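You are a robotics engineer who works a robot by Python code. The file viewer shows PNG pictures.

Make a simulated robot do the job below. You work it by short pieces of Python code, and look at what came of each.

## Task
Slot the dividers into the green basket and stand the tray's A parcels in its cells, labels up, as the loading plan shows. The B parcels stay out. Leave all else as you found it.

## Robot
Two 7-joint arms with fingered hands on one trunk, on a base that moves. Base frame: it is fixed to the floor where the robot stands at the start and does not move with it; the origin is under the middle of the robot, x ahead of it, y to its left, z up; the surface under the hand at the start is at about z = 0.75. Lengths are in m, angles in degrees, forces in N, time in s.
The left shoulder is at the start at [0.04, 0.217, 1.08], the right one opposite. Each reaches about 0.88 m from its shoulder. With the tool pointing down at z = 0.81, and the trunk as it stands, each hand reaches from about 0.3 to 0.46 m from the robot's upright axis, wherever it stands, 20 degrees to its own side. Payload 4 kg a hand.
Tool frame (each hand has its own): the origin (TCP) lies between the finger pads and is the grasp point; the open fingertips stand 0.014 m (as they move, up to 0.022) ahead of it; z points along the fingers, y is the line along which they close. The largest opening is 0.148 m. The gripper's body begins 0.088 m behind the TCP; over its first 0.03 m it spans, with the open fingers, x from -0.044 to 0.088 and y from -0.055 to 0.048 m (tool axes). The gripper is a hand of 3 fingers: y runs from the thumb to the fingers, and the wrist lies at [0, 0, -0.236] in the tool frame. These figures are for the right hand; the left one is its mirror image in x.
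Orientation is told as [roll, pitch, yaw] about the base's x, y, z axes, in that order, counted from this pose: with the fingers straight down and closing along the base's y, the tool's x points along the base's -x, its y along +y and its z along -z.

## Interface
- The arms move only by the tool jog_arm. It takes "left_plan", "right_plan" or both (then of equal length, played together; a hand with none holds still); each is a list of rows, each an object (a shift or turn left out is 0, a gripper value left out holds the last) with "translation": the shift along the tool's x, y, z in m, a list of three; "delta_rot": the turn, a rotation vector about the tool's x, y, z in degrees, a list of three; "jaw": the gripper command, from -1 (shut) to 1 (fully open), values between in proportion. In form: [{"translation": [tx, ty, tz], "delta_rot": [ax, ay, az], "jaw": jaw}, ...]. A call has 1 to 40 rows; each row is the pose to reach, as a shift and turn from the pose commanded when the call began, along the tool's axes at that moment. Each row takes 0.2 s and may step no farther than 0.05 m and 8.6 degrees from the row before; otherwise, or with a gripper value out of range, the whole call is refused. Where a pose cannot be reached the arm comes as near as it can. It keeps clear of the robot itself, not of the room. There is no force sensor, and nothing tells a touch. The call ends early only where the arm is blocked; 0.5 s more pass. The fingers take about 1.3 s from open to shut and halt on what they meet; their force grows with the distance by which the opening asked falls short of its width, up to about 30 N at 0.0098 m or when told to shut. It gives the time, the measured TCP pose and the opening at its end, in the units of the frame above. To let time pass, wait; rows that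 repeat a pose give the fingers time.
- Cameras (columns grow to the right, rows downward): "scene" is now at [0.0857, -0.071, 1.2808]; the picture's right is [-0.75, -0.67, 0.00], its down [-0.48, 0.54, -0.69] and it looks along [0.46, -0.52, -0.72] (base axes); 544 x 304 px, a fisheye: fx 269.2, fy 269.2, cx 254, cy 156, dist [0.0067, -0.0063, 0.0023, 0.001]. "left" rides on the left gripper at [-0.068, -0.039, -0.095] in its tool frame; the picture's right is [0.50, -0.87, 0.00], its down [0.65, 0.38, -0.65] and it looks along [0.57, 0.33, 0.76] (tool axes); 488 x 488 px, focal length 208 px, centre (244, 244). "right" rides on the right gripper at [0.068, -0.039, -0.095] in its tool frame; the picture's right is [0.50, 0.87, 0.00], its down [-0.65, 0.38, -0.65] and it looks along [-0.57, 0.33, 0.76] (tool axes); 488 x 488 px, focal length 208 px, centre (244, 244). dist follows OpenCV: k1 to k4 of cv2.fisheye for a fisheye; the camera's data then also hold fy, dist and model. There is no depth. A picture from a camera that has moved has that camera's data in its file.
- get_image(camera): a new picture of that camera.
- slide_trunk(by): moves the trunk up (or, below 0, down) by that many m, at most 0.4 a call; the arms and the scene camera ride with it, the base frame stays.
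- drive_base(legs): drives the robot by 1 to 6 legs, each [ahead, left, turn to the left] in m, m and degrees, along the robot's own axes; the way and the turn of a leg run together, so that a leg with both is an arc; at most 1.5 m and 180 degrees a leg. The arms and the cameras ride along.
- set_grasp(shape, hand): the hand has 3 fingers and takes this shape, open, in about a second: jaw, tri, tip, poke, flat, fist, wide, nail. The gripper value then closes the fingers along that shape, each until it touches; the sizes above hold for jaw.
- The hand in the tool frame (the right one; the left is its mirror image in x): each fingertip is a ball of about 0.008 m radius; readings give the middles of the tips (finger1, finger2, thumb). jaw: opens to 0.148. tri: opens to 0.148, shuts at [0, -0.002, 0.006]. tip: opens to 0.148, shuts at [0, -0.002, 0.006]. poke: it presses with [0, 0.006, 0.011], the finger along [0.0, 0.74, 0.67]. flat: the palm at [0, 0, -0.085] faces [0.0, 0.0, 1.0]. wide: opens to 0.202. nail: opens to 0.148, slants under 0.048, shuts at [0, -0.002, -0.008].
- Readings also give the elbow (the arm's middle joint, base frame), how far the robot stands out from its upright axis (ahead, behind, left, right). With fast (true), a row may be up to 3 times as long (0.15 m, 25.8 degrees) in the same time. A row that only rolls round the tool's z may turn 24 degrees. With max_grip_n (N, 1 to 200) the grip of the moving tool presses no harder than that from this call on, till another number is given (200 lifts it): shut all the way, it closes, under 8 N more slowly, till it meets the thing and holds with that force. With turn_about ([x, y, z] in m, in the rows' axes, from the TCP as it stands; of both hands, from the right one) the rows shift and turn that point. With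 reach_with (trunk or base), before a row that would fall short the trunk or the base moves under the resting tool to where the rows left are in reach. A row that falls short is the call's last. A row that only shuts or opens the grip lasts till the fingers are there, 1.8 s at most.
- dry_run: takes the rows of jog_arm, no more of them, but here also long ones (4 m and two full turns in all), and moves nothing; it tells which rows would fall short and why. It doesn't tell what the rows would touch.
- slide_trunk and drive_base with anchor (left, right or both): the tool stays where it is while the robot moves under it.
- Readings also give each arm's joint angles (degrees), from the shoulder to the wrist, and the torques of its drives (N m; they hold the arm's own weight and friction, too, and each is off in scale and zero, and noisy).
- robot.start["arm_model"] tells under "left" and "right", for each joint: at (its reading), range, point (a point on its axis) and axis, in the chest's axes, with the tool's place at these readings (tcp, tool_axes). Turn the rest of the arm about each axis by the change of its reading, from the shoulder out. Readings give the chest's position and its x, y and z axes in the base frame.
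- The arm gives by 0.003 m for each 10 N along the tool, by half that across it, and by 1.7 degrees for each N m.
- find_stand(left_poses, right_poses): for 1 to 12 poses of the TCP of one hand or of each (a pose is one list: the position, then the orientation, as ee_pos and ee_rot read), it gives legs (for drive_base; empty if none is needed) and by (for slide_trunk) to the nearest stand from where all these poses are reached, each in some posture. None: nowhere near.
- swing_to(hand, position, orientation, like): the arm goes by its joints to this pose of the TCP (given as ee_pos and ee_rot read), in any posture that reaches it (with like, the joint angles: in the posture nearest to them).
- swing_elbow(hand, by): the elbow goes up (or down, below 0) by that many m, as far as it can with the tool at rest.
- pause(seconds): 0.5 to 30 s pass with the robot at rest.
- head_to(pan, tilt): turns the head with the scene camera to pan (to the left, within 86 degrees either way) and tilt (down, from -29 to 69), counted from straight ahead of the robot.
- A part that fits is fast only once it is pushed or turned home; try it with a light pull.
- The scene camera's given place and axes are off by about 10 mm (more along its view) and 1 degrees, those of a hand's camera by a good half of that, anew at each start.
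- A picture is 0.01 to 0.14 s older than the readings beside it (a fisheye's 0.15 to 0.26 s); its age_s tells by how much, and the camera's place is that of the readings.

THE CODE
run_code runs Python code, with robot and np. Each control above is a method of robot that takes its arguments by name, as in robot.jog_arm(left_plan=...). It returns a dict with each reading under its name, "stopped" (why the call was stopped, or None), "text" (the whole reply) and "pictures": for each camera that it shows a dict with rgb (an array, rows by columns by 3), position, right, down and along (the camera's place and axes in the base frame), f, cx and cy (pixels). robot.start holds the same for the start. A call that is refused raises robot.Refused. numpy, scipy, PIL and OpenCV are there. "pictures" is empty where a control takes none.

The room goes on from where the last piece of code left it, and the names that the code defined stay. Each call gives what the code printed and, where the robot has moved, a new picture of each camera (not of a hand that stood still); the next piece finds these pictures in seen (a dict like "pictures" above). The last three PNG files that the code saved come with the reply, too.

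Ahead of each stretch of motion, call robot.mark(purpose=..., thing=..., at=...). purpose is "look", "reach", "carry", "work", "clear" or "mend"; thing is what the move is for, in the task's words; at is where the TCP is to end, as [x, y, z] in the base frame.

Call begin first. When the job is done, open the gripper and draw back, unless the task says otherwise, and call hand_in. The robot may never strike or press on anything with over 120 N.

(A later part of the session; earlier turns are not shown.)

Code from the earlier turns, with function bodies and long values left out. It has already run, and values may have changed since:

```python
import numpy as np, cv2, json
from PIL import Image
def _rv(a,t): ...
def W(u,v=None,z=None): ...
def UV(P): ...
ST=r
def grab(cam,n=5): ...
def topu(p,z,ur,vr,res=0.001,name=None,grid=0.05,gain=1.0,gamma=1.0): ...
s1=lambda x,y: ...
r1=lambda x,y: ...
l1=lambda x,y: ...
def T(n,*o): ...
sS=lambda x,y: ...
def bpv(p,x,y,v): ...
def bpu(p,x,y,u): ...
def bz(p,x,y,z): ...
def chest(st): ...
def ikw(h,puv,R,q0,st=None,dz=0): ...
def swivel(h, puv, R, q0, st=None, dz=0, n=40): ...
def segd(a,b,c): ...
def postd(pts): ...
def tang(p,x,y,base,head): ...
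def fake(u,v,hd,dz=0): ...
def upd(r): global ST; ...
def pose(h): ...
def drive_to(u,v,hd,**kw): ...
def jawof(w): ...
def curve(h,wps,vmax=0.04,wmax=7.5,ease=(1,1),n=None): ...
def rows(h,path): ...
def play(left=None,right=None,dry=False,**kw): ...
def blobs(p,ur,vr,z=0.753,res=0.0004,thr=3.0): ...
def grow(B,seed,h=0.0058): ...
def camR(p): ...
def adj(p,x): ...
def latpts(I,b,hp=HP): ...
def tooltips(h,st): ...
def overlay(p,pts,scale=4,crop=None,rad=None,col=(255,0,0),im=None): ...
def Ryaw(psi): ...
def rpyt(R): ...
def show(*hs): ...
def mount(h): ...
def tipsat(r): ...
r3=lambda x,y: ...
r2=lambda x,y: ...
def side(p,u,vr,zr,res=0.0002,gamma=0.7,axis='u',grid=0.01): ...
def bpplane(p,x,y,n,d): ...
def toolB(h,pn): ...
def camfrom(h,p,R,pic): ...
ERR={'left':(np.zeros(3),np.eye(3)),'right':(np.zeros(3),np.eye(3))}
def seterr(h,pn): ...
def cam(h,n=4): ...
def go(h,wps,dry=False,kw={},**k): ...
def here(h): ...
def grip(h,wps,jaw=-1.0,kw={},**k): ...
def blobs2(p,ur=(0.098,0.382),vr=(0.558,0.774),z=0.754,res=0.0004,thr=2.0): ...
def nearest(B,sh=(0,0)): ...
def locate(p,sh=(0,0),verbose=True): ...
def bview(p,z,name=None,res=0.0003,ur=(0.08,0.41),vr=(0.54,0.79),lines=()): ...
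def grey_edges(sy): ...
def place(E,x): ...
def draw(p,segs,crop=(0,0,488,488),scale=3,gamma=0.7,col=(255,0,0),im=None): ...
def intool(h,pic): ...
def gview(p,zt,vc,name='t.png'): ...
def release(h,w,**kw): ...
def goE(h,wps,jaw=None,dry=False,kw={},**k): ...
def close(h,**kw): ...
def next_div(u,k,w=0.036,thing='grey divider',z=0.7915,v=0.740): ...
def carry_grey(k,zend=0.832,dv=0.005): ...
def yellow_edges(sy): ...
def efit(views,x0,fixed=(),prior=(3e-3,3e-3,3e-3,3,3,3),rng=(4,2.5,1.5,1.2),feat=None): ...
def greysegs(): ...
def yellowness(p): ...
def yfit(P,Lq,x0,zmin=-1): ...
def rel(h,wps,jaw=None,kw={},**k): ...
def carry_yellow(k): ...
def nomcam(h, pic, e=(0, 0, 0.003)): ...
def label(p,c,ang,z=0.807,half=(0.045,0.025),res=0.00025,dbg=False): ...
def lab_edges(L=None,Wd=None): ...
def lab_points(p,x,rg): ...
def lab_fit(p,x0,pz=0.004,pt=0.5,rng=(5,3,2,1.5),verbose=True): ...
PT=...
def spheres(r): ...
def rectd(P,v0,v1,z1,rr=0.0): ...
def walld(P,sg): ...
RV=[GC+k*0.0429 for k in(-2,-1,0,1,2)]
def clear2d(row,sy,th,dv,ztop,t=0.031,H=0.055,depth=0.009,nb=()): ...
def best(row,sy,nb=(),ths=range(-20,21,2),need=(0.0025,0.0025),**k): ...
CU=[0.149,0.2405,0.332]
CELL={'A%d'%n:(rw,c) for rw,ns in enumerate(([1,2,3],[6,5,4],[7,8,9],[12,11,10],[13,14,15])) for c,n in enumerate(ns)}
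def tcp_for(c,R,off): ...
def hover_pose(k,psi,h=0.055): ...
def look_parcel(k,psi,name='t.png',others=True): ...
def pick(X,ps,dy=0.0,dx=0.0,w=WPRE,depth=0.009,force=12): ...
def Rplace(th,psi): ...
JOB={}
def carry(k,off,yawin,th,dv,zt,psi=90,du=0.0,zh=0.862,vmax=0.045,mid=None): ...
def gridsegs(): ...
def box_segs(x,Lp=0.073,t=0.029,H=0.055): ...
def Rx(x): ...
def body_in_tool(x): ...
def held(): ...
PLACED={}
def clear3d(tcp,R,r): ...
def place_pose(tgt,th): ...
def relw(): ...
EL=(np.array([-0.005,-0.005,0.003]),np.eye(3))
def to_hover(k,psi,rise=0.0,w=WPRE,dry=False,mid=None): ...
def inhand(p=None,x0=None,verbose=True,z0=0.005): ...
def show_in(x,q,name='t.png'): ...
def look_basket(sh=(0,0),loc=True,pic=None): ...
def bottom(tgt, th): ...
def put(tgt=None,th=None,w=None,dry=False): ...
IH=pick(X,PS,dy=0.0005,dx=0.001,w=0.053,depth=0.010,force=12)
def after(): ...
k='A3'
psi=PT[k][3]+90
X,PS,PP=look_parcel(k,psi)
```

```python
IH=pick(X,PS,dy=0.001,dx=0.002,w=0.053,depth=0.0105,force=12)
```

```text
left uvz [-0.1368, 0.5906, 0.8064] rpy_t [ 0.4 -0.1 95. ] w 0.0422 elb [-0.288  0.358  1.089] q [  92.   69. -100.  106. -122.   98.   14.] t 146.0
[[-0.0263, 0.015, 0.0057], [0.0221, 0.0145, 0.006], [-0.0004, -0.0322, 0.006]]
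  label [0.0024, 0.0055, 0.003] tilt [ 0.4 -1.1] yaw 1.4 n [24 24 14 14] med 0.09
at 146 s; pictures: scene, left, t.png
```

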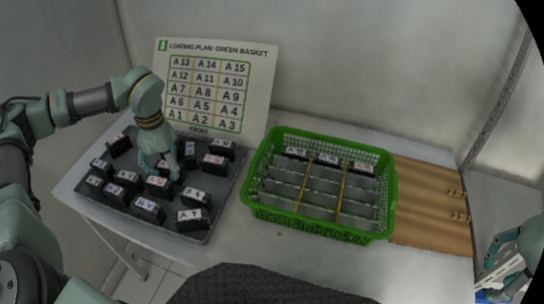

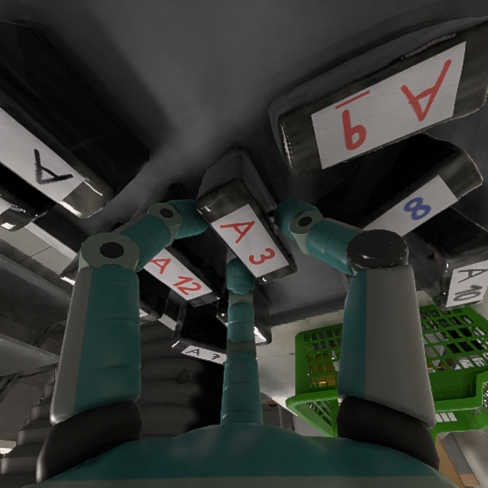

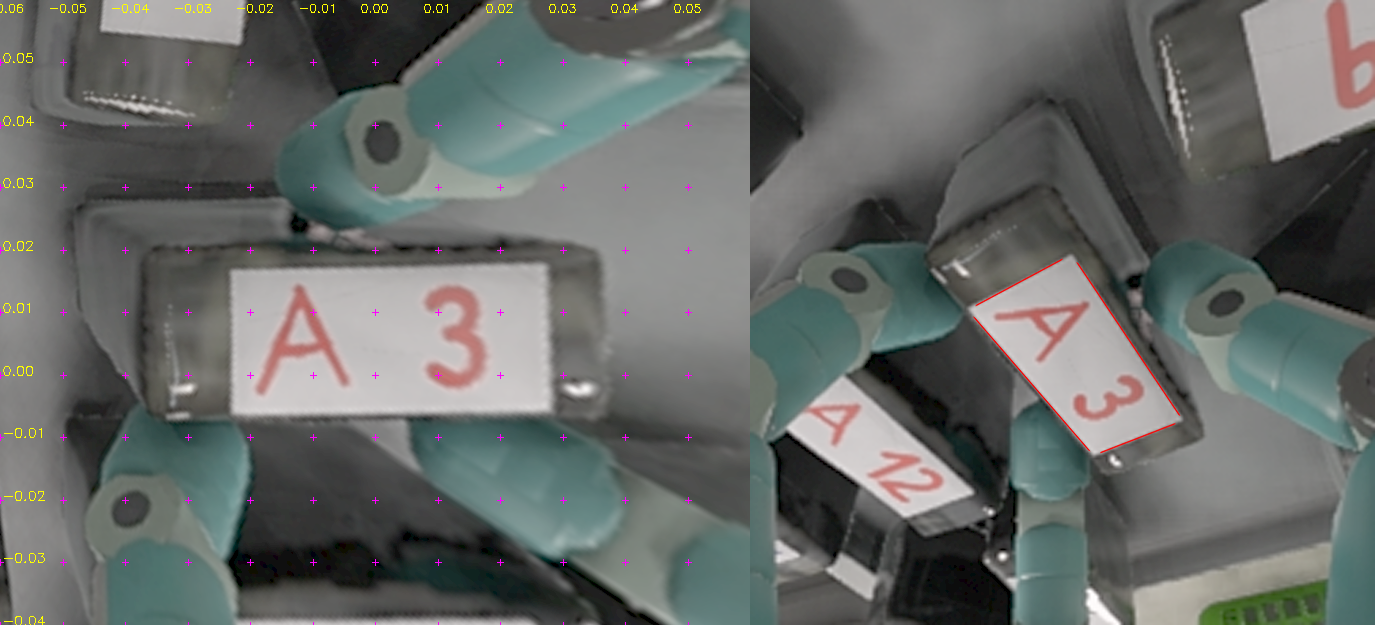

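```python
def carry(k,off,yawin,th,dv,zt,psi=90,du=0.0,zh=0.862,vmax=0.045,mid=None,dry=False):
    rw,c=CELL[k]; R=Rplace(th,psi-yawin); h0=here('left'); a0=rpyt(pose('left')[1])[2]
    tgt=np.array([CU[c]+du,RV[rw]+dv,zt]); JOB.update(k=k,off=np.array(off),yawin=yawin,th=th,tgt=tgt,psi=psi)
    hv=tcp_for([tgt[0],tgt[1]-0.002*np.sign(-th) if abs(th)>8 else tgt[1],zh],R,off)
    a1=psi-yawin
    if mid is not None: a0=mid
    Ri=lambda f:Rplace(th*f,a0+(a1-a0)*f); Pi=lambda f,z:np.r_[h0[:2]+(hv[:2]-h0[:2])*f,z]
    D=np.linalg.norm(hv[:2]-h0[:2]); f1=min(0.15,0.025/D)
    wp=[(Pi(0,h0[2]+0.05),None,None,ERR['left']),(Pi(f1,0.905),Ri(0.08),None,ERR['left']),(Pi(0.5,0.935),Ri(0.5),None,EL),(Pi(1-f1*0.6,0.918),Ri(0.95),None,EL),(Pi(1,zh+0.025),R,None,EL),(hv,R,None,EL)]
    s=goE('left',wp,vmax=vmax,wmax=8,ease=(1,1.5),dry=True)
    if dry or not s.startswith('every row'): print(s); return False
    robot.mark(purpose='carry',thing='parcel '+k,at=W(tcp_for(tgt,R,off)).tolist())
    goE('left',wp,vmax=vmax,wmax=8,ease=(1,1.5)); return True
EL=(np.array([-0.0065,-0.0045,0.0025]),np.eye(3))
if carry('A3',off=(0.0,-0.007,-0.003),yawin=0.5,th=12,dv=0.0075,zt=0.822,du=-0.001):
    JOB.update(bo=(-0.0024,0.0013,-0.9),x=IH,H=0.055)
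    p=look_basket()
    put(dry=True)
```

```text
left uvz [0.3391, 0.5834, 0.8559] rpy_t [11.9 -0.1 89.6] w 0.0381 elb [0.068 0.551 1.088] q [  91.    2.  -90.   81. -114.  112.   44.] t 150.2
locate: n 131 of 148 rms 0.34 shift mm [-0.918  1.131 -0.753] deg [0.481 0.011 0.007] i -5.0 22.0 j -17.0 9.0
left tool in basket frame [0.3317, 0.5807, 0.8571] [11.42 -0.11 89.56] err mm [-7.426 -2.667  1.243] [0.481 0.011 0.007]
  label [0.0025, 0.0077, 0.0035] tilt [-4.7 -2.3] yaw 0.7 n [24 21 14  2] med 0.08
  in-hand change mm/deg [0.1 2.2 0.5] [-5.1 -1.2 -0.7] [[-0.0145, 0.0105, 0.0032], [0.0148, 0.0111, 0.0031], [-0.0002, -0.0309, 0.0057]]
  held [0.3318, 0.5902, 0.8586, -16.1352, -2.1218, -0.3778] target [0.331, 0.5869, 0.822]
  tcp [0.3308, 0.5776, 0.8198] [ 7.3 -2.3 89.8] w 0.0469 clear {'wall': 1.3, 'side': 12.4, 'div': 7.4} bottom centre dv -3.9 z above floor 10.4; at divider top gaps front 6.3 back 3.1
at 150 s; pictures: scene, left, t.png
```

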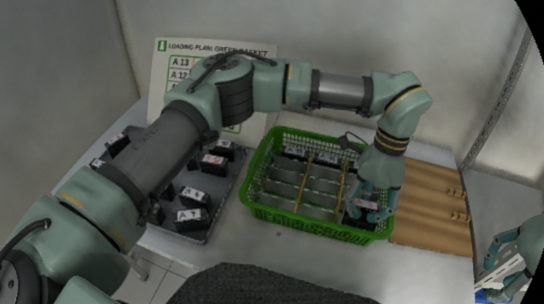

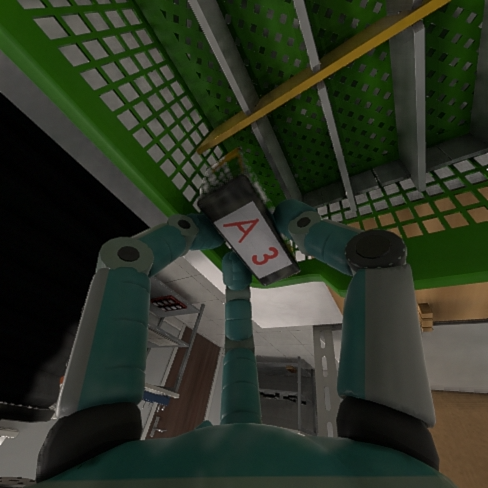

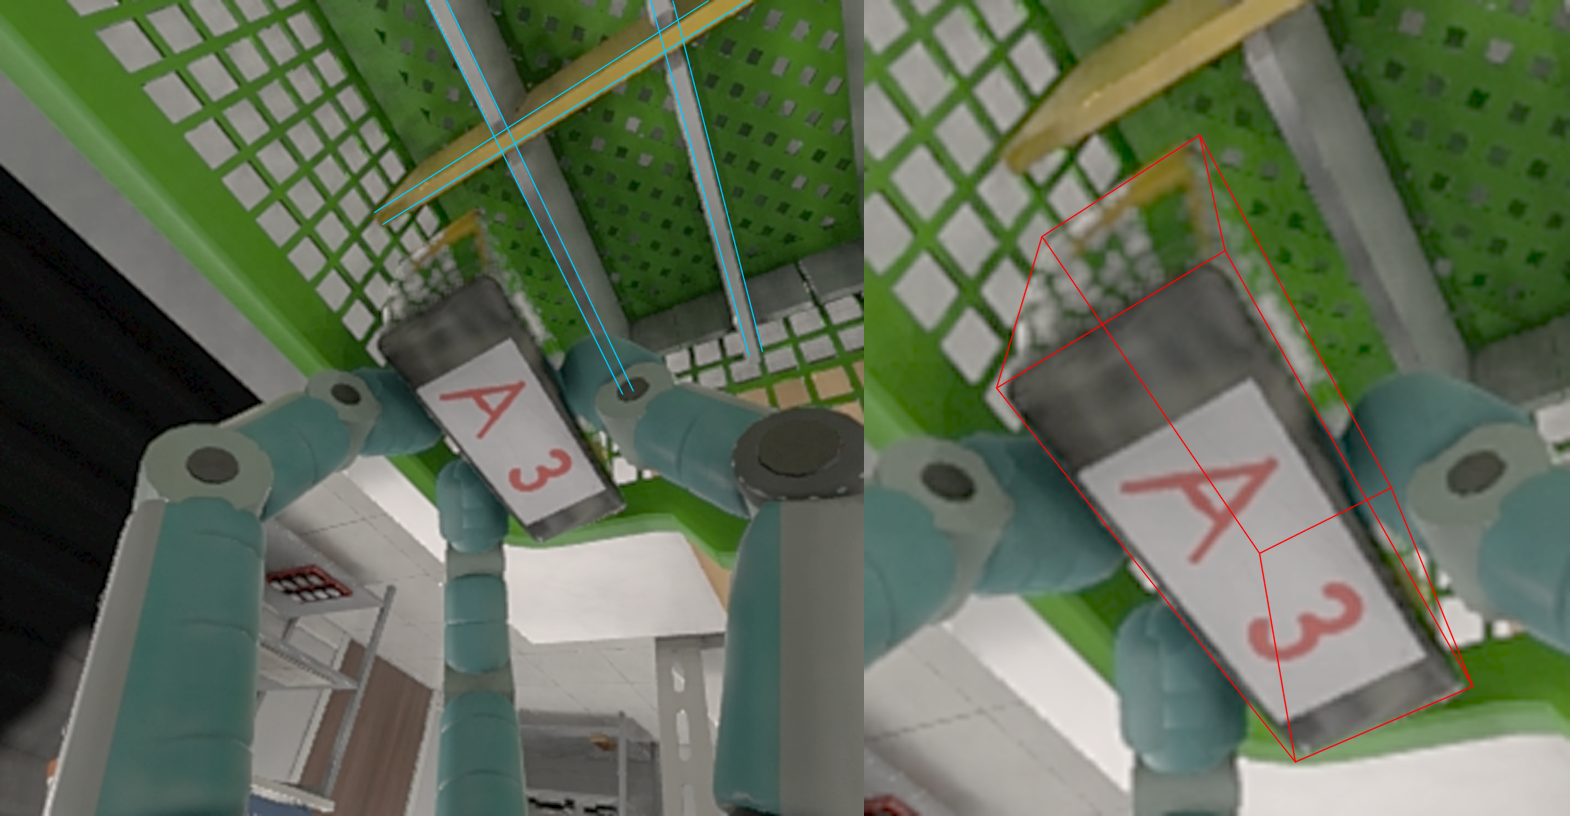

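```python
for tg,th in(((0.331,0.5875,0.821),14),((0.331,0.587,0.820),14),((0.331,0.5865,0.819),14),((0.331,0.587,0.819),15),((0.331,0.5865,0.817),15)):
    print(tg,th); put(tg,th,dry=True)
```

```text
(0.331, 0.5875, 0.821) 14
  tcp [0.3308, 0.5781, 0.8192] [ 9.3 -2.3 89.7] w 0.0469 clear {'wall': 2.3, 'side': 12.4, 'div': 5.9} bottom centre dv -5.2 z above floor 9.3; at divider top gaps front 6.0 back 3.1
(0.331, 0.587, 0.82) 14
  tcp [0.3308, 0.5776, 0.8182] [ 9.3 -2.3 89.7] w 0.0469 clear {'wall': 1.7, 'side': 12.1, 'div': 4.7} bottom centre dv -5.7 z above floor 8.3; at divider top gaps front 5.7 back 3.4
(0.331, 0.5865, 0.819) 14
  tcp [0.3308, 0.5771, 0.8172] [ 9.3 -2.3 89.7] w 0.0469 clear {'wall': 1.0, 'side': 11.8, 'div': 3.6} bottom centre dv -6.2 z above floor 7.3; at divider top gaps front 5.5 back 3.6
(0.331, 0.587, 0.819) 15
  tcp [0.3308, 0.5776, 0.8173] [10.3 -2.3 89.7] w 0.0469 clear {'wall': 1.8, 'side': 12.0, 'div': 3.4} bottom centre dv -6.6 z above floor 7.3; at divider top gaps front 5.5 back 3.5
(0.331, 0.5865, 0.817) 15
  tcp [0.3308, 0.5771, 0.8153] [10.3 -2.3 89.7] w 0.0469 clear {'wall': 1.0, 'side': 11.3, 'div': 1.4} bottom centre dv -7.1 z above floor 5.3; at divider top gaps front 5.5 back 3.5
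at 150 s; pictures: none, as the robot has not moved
```

```python
p=put((0.331,0.5875,0.8215),14)
```

```text
tcp [0.3308, 0.5781, 0.8197] [ 9.3 -2.3 89.7] w 0.0469 clear {'wall': 2.4, 'side': 12.6, 'div': 6.3} bottom centre dv -5.2 z above floor 9.8; at divider top gaps front 5.9 back 3.2
left uvz [0.337, 0.5808, 0.8185] rpy_t [ 9.9 -2.1 89.6] w 0.0383 elb [0.079 0.55  1.071] q [  88.    1.  -93.   82. -118.  109.   47.] t 151.6
left uvz [0.3375, 0.5813, 0.8183] rpy_t [ 9.8 -2.1 89.6] w 0.0472 elb [0.074 0.549 1.068] q [  88.    1.  -93.   82. -118.  109.   47.] t 153.0
locate: n 98 of 115 rms 0.44 shift mm [-0.59  -0.703  1.493] deg [-0.08  -0.093  0.028] i -6.0 22.0 j -17.0 9.0
  label [0.3343, 0.5796, 0.8097] tilt [-0.  -1.1] yaw 1.0 n [24 17 14  8] med 0.06
  cell 0.332 0.5794
at 153 s; pictures: scene, left, t0.png
```

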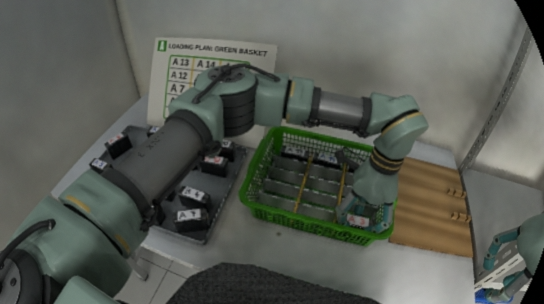

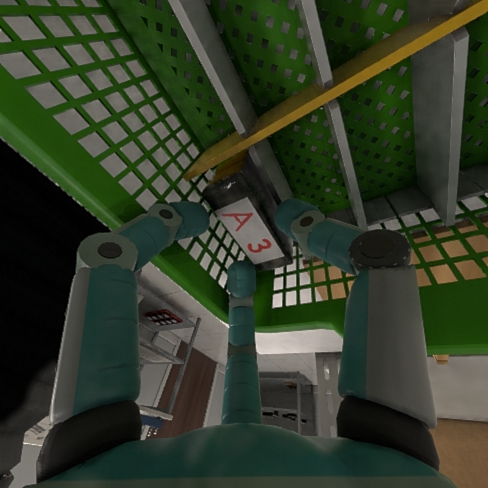

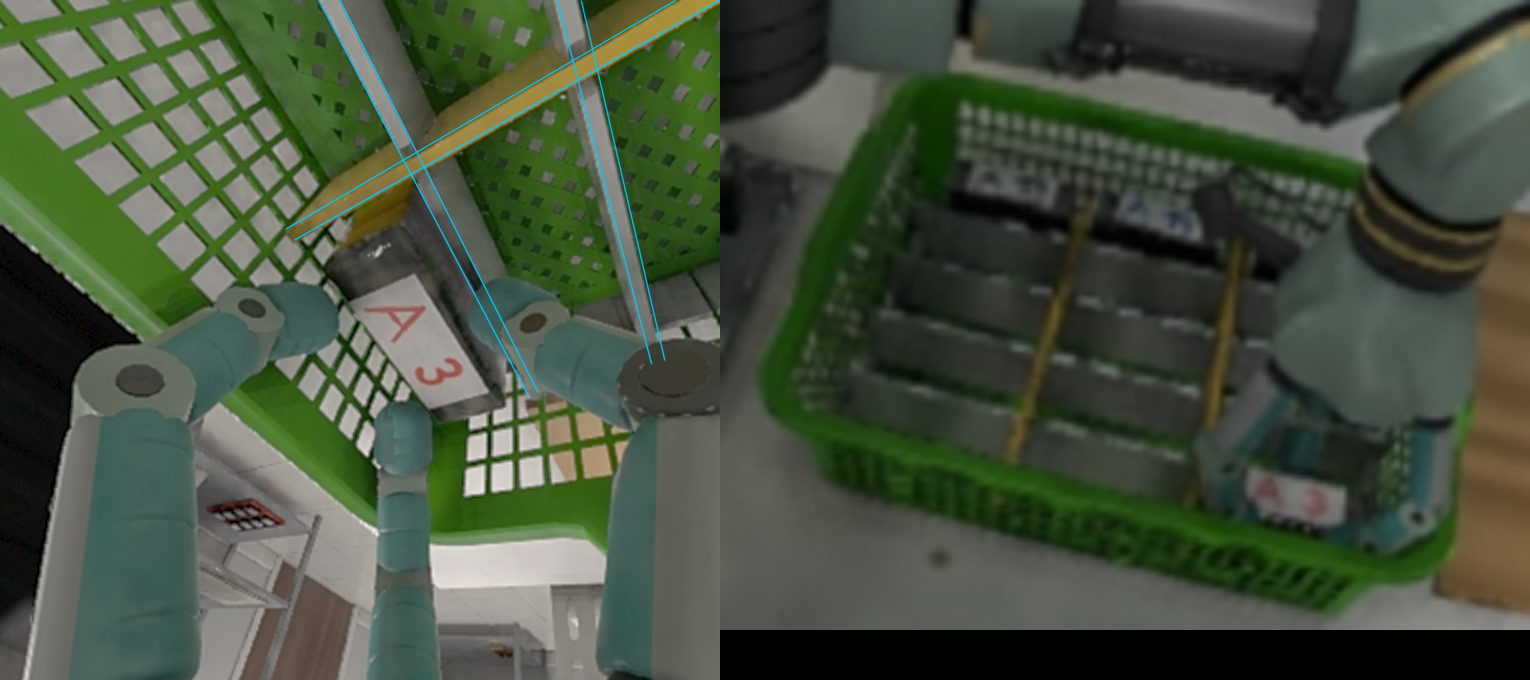

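```python
k='A2'; psi=PT[k][3]+90
s=to_hover(k,psi,rise=0.04,dry=True); print(s[:200])
if s.startswith('every row'):
    r=to_hover(k,psi,rise=0.04)
    X,PS,PP=look_parcel(k,psi)
```

```text
every row is in reach
left fingertips at the last pose, as now bent (base frame): [[0.518, 0.06, 0.854], [0.499, 0.013, 0.854], [0.552, 0.018, 0.854]]
left uvz [-0.2342, 0.4684, 0.8609] rpy_t [-0.2  0.1 90.2] w 0.0569 elb [-0.329  0.205  1.085] q [  99.   94.  -96.  118. -126.  113.  -11.] t 157.4
  label [-0.2402, 0.475, 0.807] tilt [0. 0.] yaw 1.1 n [24 17 14 13] med 0.06
  was (-0.237, 0.476, 0.807, 0.6) tcp [-0.2382, 0.4674, 0.8644]
at 157 s; pictures: scene, left, t.png
```

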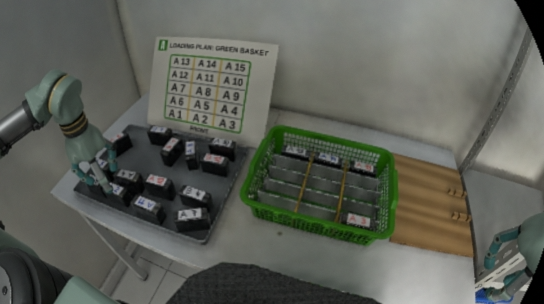

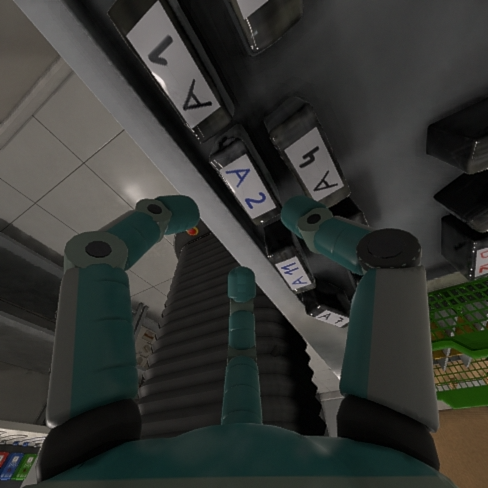

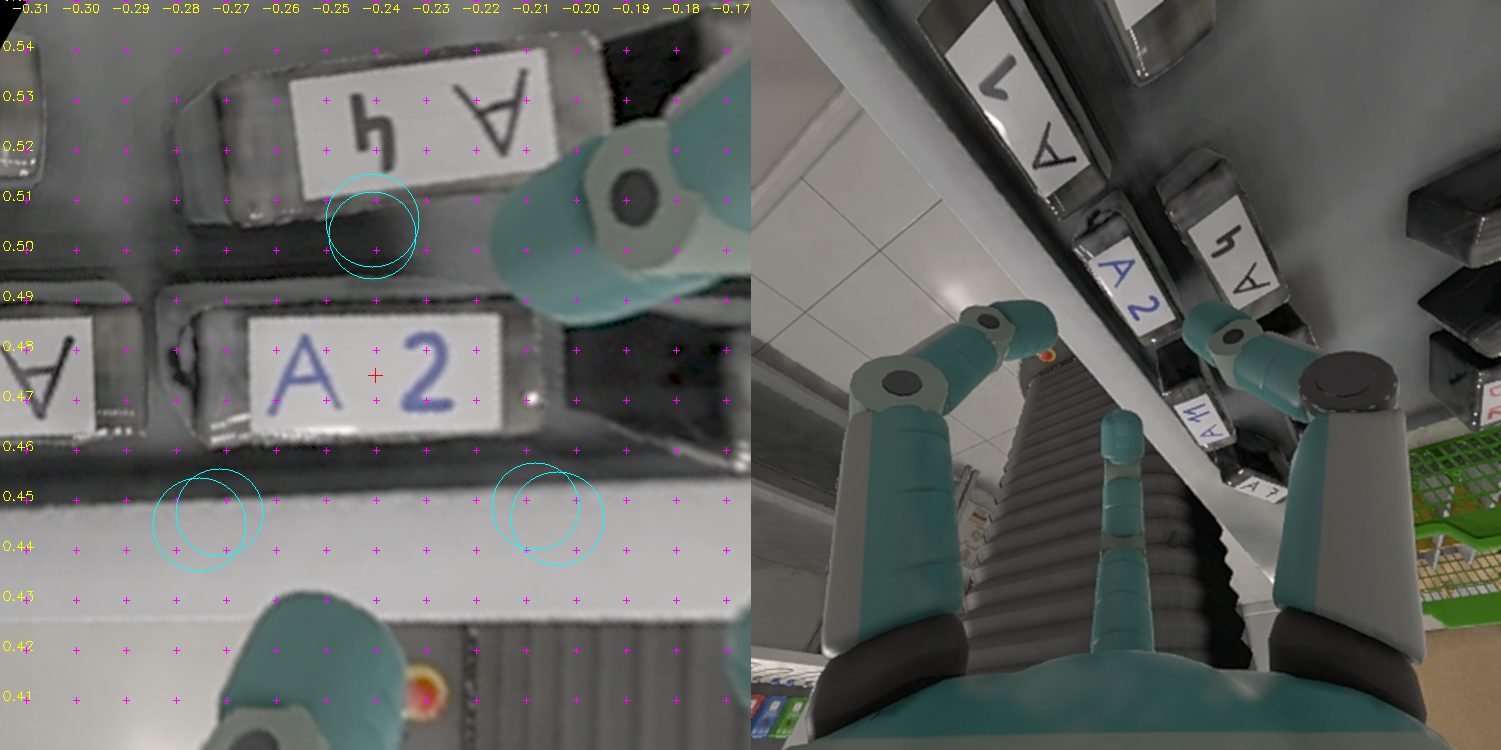

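```python
IH=pick(X,PS,dy=-0.0006,dx=-0.002,w=0.0495,depth=0.0095,force=12)
```

```text
left uvz [-0.2342, 0.468, 0.7996] rpy_t [ 0.  -0.3 91.2] w 0.0411 elb [-0.329  0.206  1.079] q [  92.   93. -102.  118. -125.   98.   -2.] t 159.7
[[-0.0245, 0.0141, 0.0063], [0.0215, 0.0129, 0.0065], [-0.0001, -0.0319, 0.0055]]
  label [-0.0013, 0.0056, 0.002] tilt [ 0.2 -1.8] yaw -0.2 n [24 24 14 14] med 0.08
at 160 s; pictures: scene, left, t.png
```

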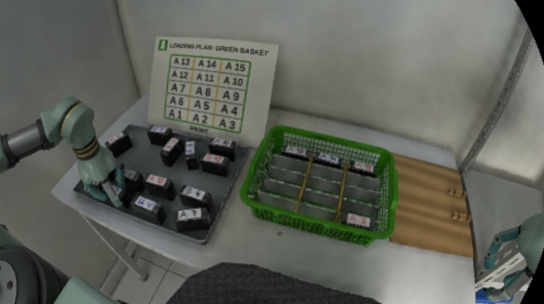

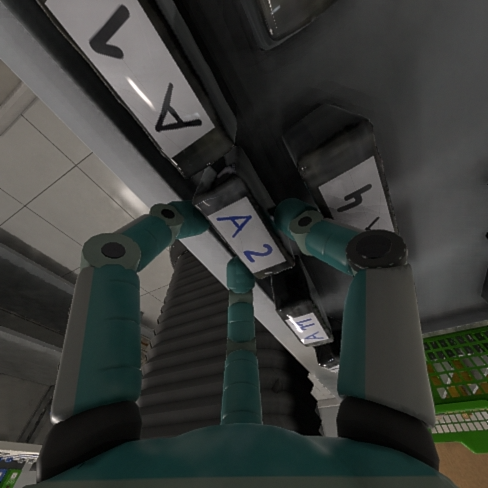

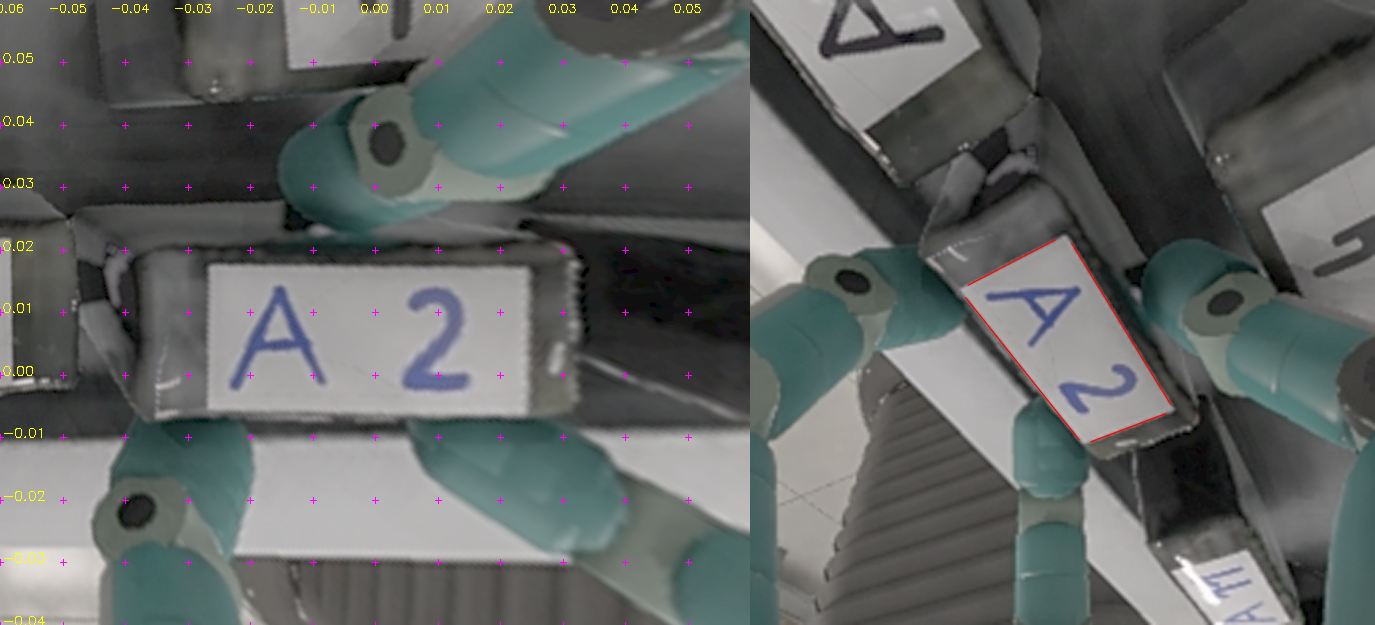

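```python
if carry('A2',off=(-0.002,-0.0085,-0.002),yawin=0.3,th=10,dv=0.0075,zt=0.820):
    JOB.update(bo=(-0.001,0.0012,0.7),x=IH,H=0.050)
    p=look_basket()
    for tg,th in(((0.2405,0.5875,0.820),14),((0.2405,0.587,0.8185),14),((0.2405,0.587,0.819),13)):
        print(tg,th); put(tg,th,dry=True)
```

```text
left uvz [0.2491, 0.5834, 0.8577] rpy_t [10.1  0.3 90.1] w 0.0362 elb [-0.023  0.548  1.085] q [  89.   16.  -88.   96. -118.  114.   44.] t 164.1
locate: n 162 of 179 rms 0.25 shift mm [0.336 2.081 1.042] deg [ 0.174  0.067 -0.12 ] i -19.0 22.0 j -17.0 9.0
left tool in basket frame [0.2427, 0.5811, 0.861] [ 9.93  0.23 89.93] err mm [-6.379 -2.309  3.292] [ 0.174  0.067 -0.12 ]
  label [-0.002, 0.0069, 0.0033] tilt [-3.8 -2.8] yaw -1.3 n [23 23 14  1] med 0.09
  in-hand change mm/deg [-0.8  1.3  1.3] [-4.  -0.9 -1.1] [[-0.0126, 0.0118, 0.0025], [0.013, 0.0119, 0.0025], [0.0009, -0.0301, 0.0058]]
  held [0.2397, 0.5896, 0.8627, -13.7408, -3.0092, -0.4962] target [0.2405, 0.5869, 0.82]
(0.2405, 0.5875, 0.82) 14
  tcp [0.2434, 0.5789, 0.8181] [10.2 -2.8 90. ] w 0.0473 clear {'wall': 3.4, 'side': 94.6, 'div': 4.8} bottom centre dv -4.0 z above floor 13.2; at divider top gaps front 6.2 back 2.9
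(0.2405, 0.587, 0.8185) 14
  tcp [0.2434, 0.5784, 0.8166] [10.2 -2.8 90. ] w 0.0473 clear {'wall': 2.7, 'side': 94.2, 'div': 3.3} bottom centre dv -4.5 z above floor 11.7; at divider top gaps front 6.1 back 3.0
(0.2405, 0.587, 0.819) 13
  tcp [0.2434, 0.5785, 0.817] [ 9.2 -2.8 90.1] w 0.0473 clear {'wall': 2.4, 'side': 94.2, 'div': 4.1} bottom centre dv -3.6 z above floor 12.2; at divider top gaps front 6.5 back 2.7
at 164 s; pictures: scene, left, t.png
```

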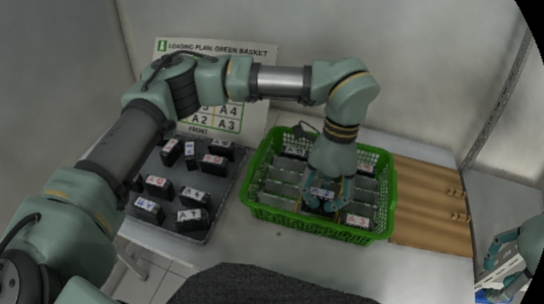

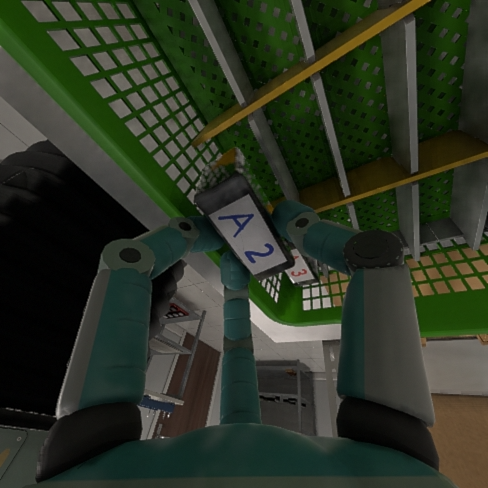

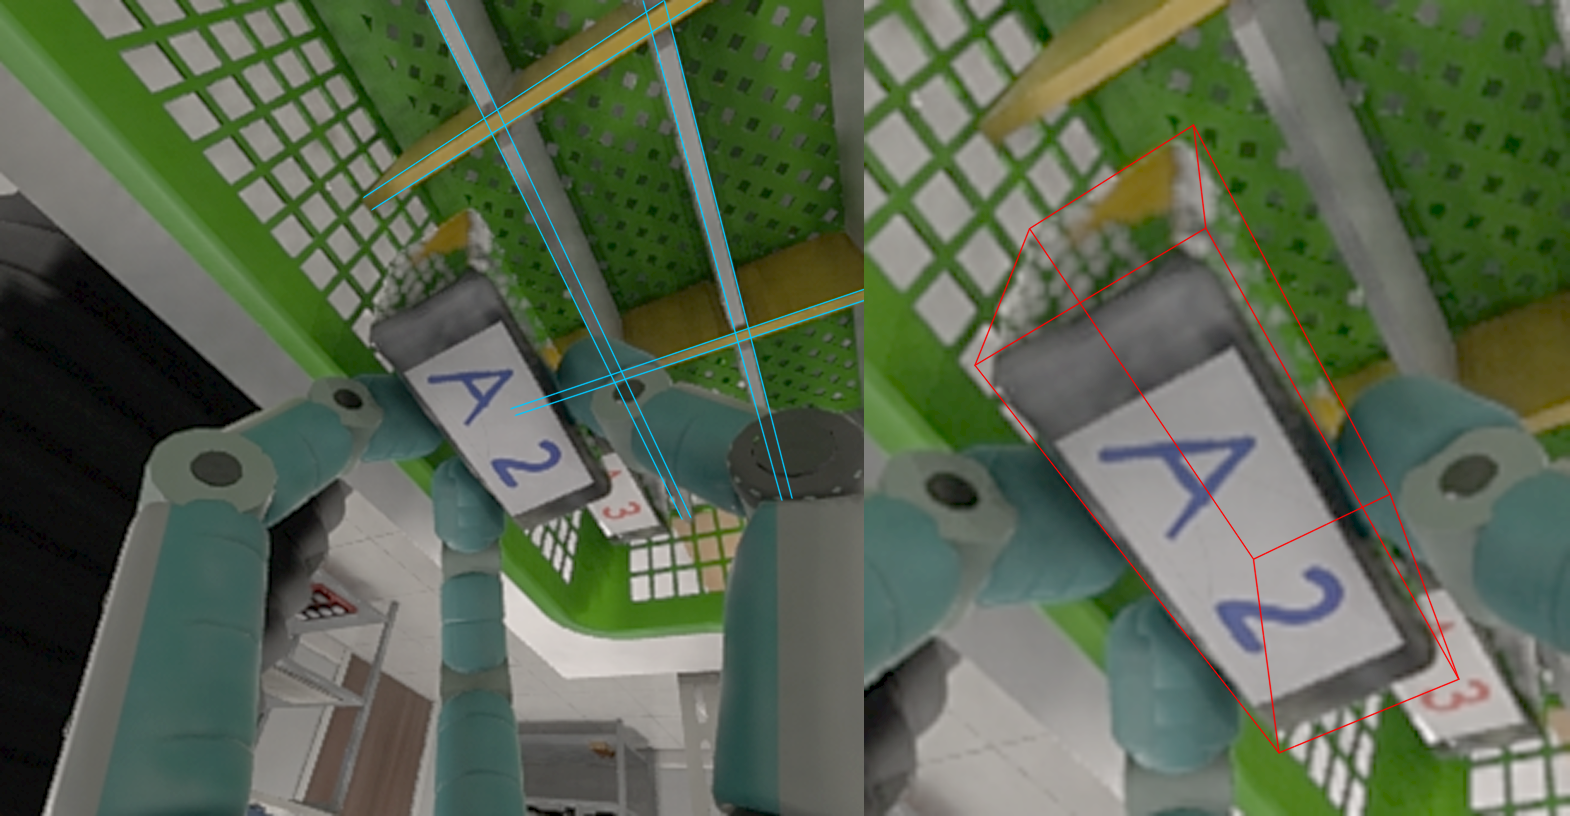

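```python
def refit(q,x0,verbose=True):
    best=None
    for dx,dy,dz,tx,ty in[(0,0,0,0,0)]+[(a,0.0015,c,-3,e) for a in(-0.0015,0,0.0015) for c in(0,0.002) for e in(-2,0,2)]:
        try:
            y=x0+np.array([dx,dy,dz,tx,ty,0,0]); y[4]=ty if (dx,dy)!=(0,0) else y[4]
            x=lab_fit(q,y,pz=0.003,pt=4,rng=(4,3,2,1.5),verbose=False); n=np.bincount([m[0] for m in lab_points(q,x,1.0)],minlength=4); sc=n.sum()+n.min()
            if best is None or sc>best[0]: best=(sc,x)
        except Exception as e: pass
    return lab_fit(q,best[1],pz=0.003,pt=4,rng=(2,1.5),verbose=verbose)
def look_basket(sh=(0,0),loc=True,pic=None):
    p=cam('left') if pic is None else pic
    if loc: p=locate(p,sh); seterr('left',p)
    x=refit(intool('left',p),JOB['x']); print('  in-hand change mm/deg',((x-JOB['x'])[:3]*1000).round(1),(x-JOB['x'])[3:6].round(1),ST['left_fingertips']); JOB['x']=x
    xb=held(); print('  held',xb.round(4).tolist(),'target',JOB['tgt'].round(4).tolist())
    a=draw(p,gridsegs(),(40,60,400,400),2.4,gamma=0.6,col=(0,200,255))
    cr=(165,115,325,300); b=draw(p,box_segs(xb,H=JOB['H']),cr,816/185,gamma=0.5)
    b=draw(intool('left',p),place(lab_edges(),x),cr,816/185,col=(0,255,255),im=b)
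    n=min(a.shape[0],b.shape[0]); Image.fromarray(np.hstack([a[:n],b[:n]])).save('t.png'); return p
JOB['x']=IH
p=look_basket(loc=False,pic=p)
put((0.2405,0.587,0.8185),14,dry=True)
```

```text
label [-0.0021, 0.0069, 0.0034] tilt [-4.  -2.7] yaw -1.3 n [23 23 14  1] med 0.05
  in-hand change mm/deg [-0.8  1.3  1.4] [-4.1 -0.9 -1.1] [[-0.0126, 0.0118, 0.0025], [0.013, 0.0119, 0.0025], [0.0009, -0.0301, 0.0058]]
  held [0.2397, 0.5897, 0.8628, -13.8909, -3.0023, -0.4886] target [0.2405, 0.5869, 0.82]
  tcp [0.2434, 0.5784, 0.8166] [10.  -2.8 90. ] w 0.0473 clear {'wall': 2.6, 'side': 94.2, 'div': 3.3} bottom centre dv -4.5 z above floor 11.7; at divider top gaps front 6.1 back 3.0
at 164 s; pictures: t.png
```

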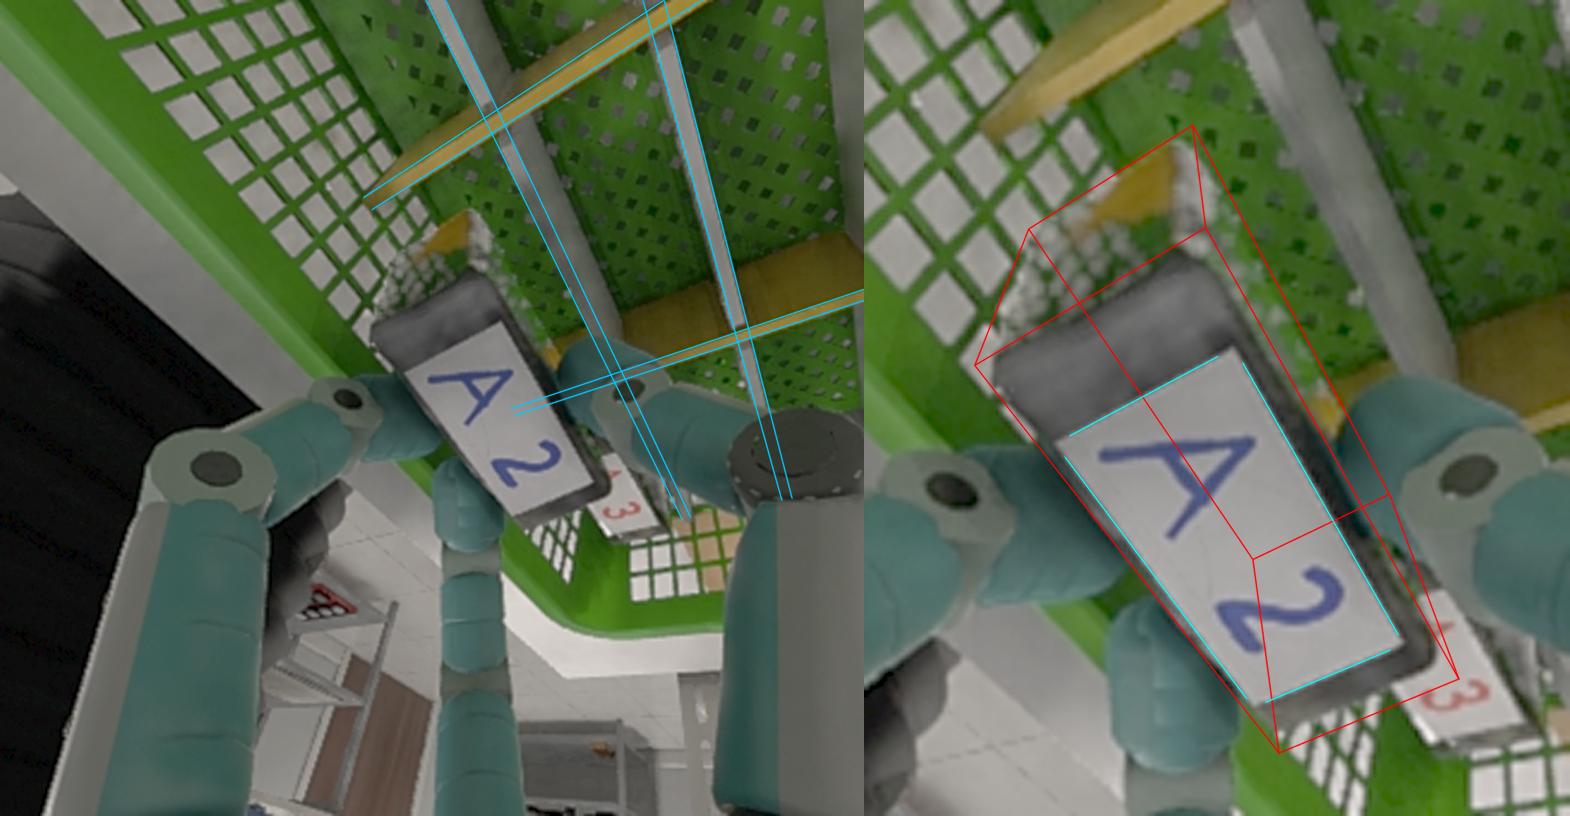

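```python
p=put((0.2405,0.587,0.8185),14)
```

```text
tcp [0.2434, 0.5784, 0.8166] [10.  -2.8 90. ] w 0.0473 clear {'wall': 2.6, 'side': 94.2, 'div': 3.3} bottom centre dv -4.5 z above floor 11.7; at divider top gaps front 6.1 back 3.0
left uvz [0.2507, 0.5826, 0.814] rpy_t [10.4 -2.7 89.8] w 0.0366 elb [-0.011  0.547  1.061] q [  86.   14.  -92.   94. -121.  112.   45.] t 165.5
left uvz [0.2506, 0.5826, 0.8144] rpy_t [10.3 -2.7 89.8] w 0.047 elb [-0.011  0.547  1.061] q [  86.   14.  -92.   94. -121.  112.   45.] t 166.9
locate: n 109 of 125 rms 0.46 shift mm [-0.441 -1.198 -0.813] deg [-0.02  -0.076  0.171] i -19.0 22.0 j -17.0 10.0
  label [0.2477, 0.5804, 0.8033] tilt [ 0.6 -1.4] yaw -1.3 n [24 12 13 10] med 0.09
  cell 0.2405 0.5794
at 167 s; pictures: scene, left, t0.png
```

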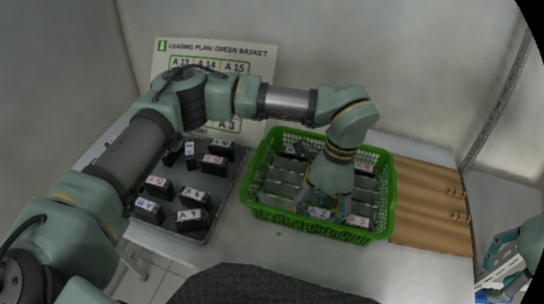

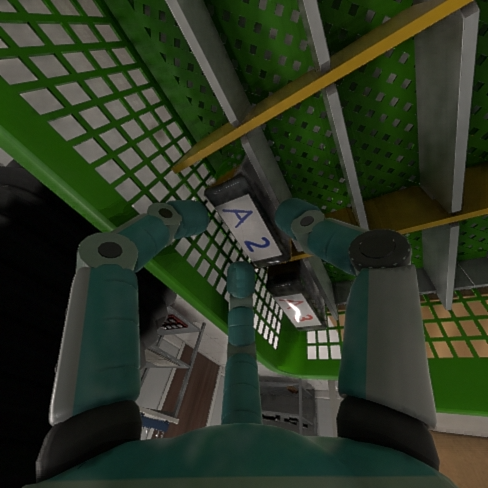

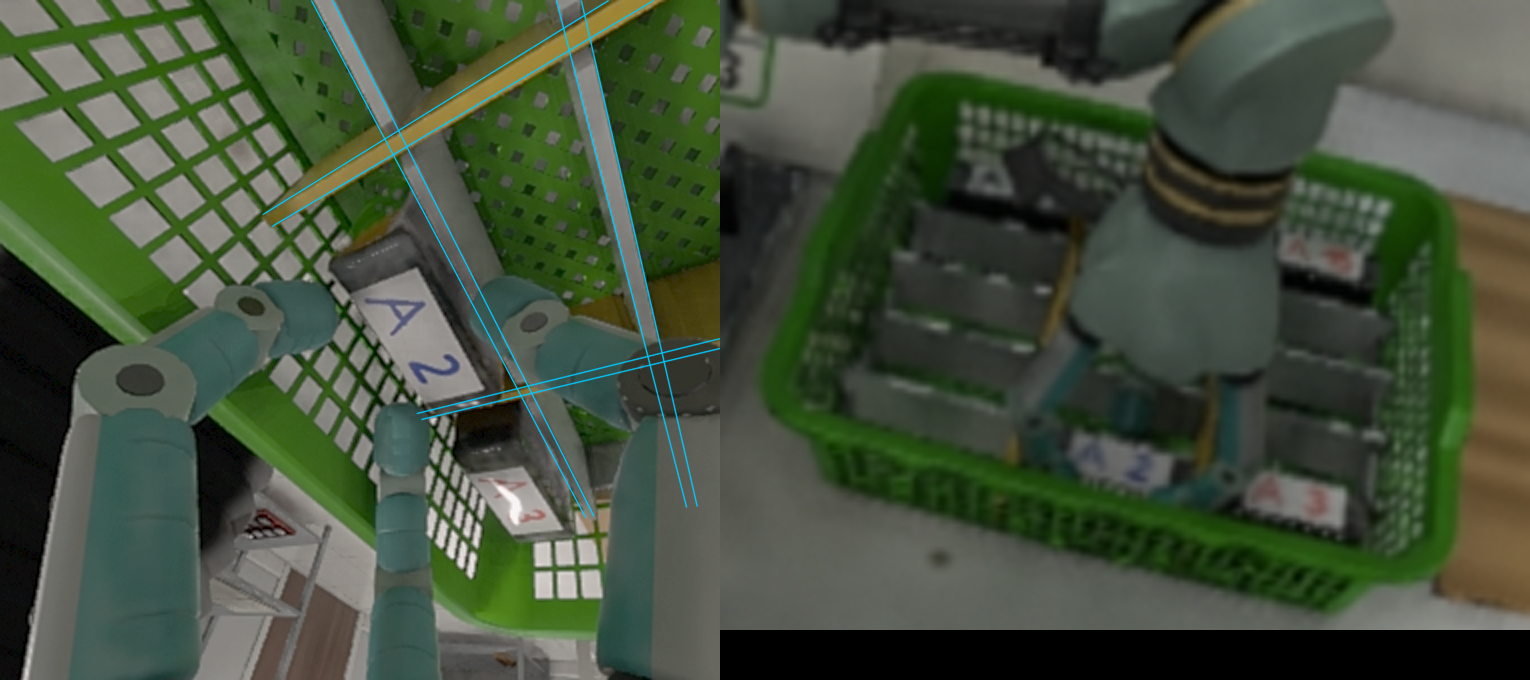

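```python
def next_parcel(k,psi=None,rise=0.04,**kw):
    global X,PS,PP
    psi=PT[k][3]+90 if psi is None else psi
    s=to_hover(k,psi,rise=rise,dry=True,**kw)
    if not s.startswith('every row'): print(s); return
    to_hover(k,psi,rise=rise,**kw)
    X,PS,PP=look_parcel(k,psi)
next_parcel('A1')
```

```text
left uvz [-0.3147, 0.4667, 0.8627] rpy_t [-0.3  0.  92.1] w 0.0567 elb [-0.328  0.183  1.08 ] q [  97.   97.  -93.  105. -128.  114.  -26.] t 171.4
  label [-0.322, 0.4761, 0.8067] tilt [ 0.1 -1. ] yaw 2.0 n [24 23 14 13] med 0.08
  was (-0.318, 0.474, 0.807, 2) tcp [-0.3187, 0.4657, 0.8662]
at 171 s; pictures: scene, left, t.png
```

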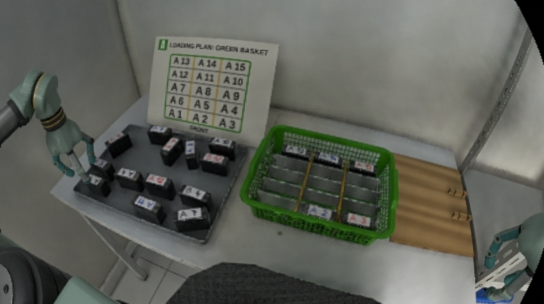

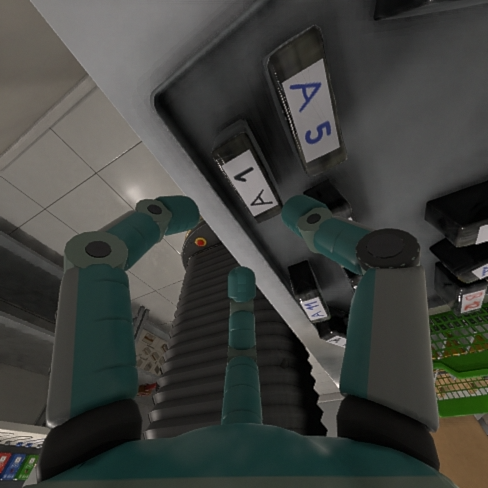

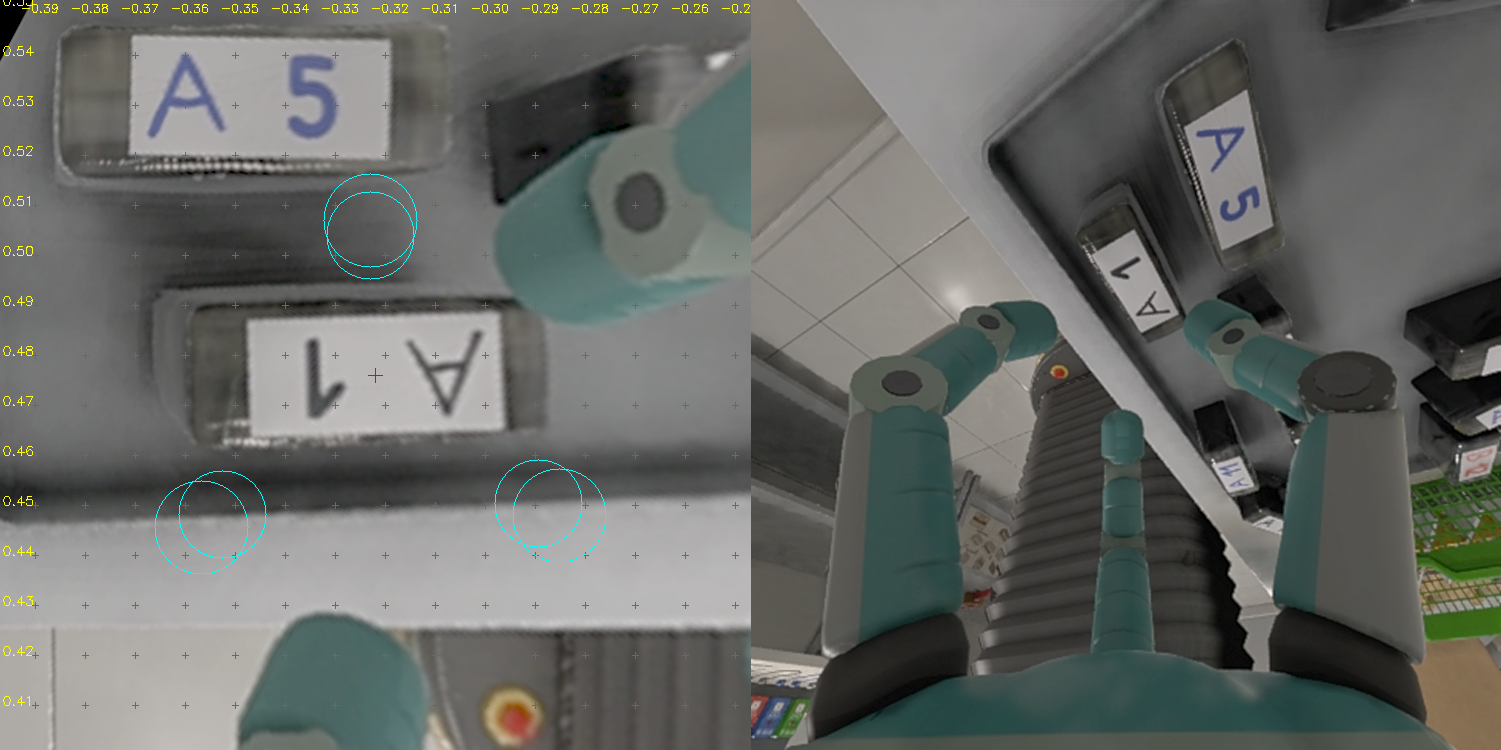

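```python
IH=pick(X,PS,dy=0.0003,dx=0.0015,w=0.051,depth=0.0105,force=12)
```

```text
left uvz [-0.3193, 0.4676, 0.7954] rpy_t [ 0.1  0.2 92.2] w 0.041 elb [-0.327  0.191  1.079] q [  92.   96. -101.  102. -122.   98.  -19.] t 173.7
[[-0.0212, 0.0127, 0.0046], [0.0213, 0.0127, 0.0055], [0.0004, -0.0306, 0.0062]]
  label [0.0017, 0.0058, 0.0055] tilt [ 0.4 -0.6] yaw 0.6 n [24 24 13 14] med 0.07
at 174 s; pictures: scene, left, t.png
```

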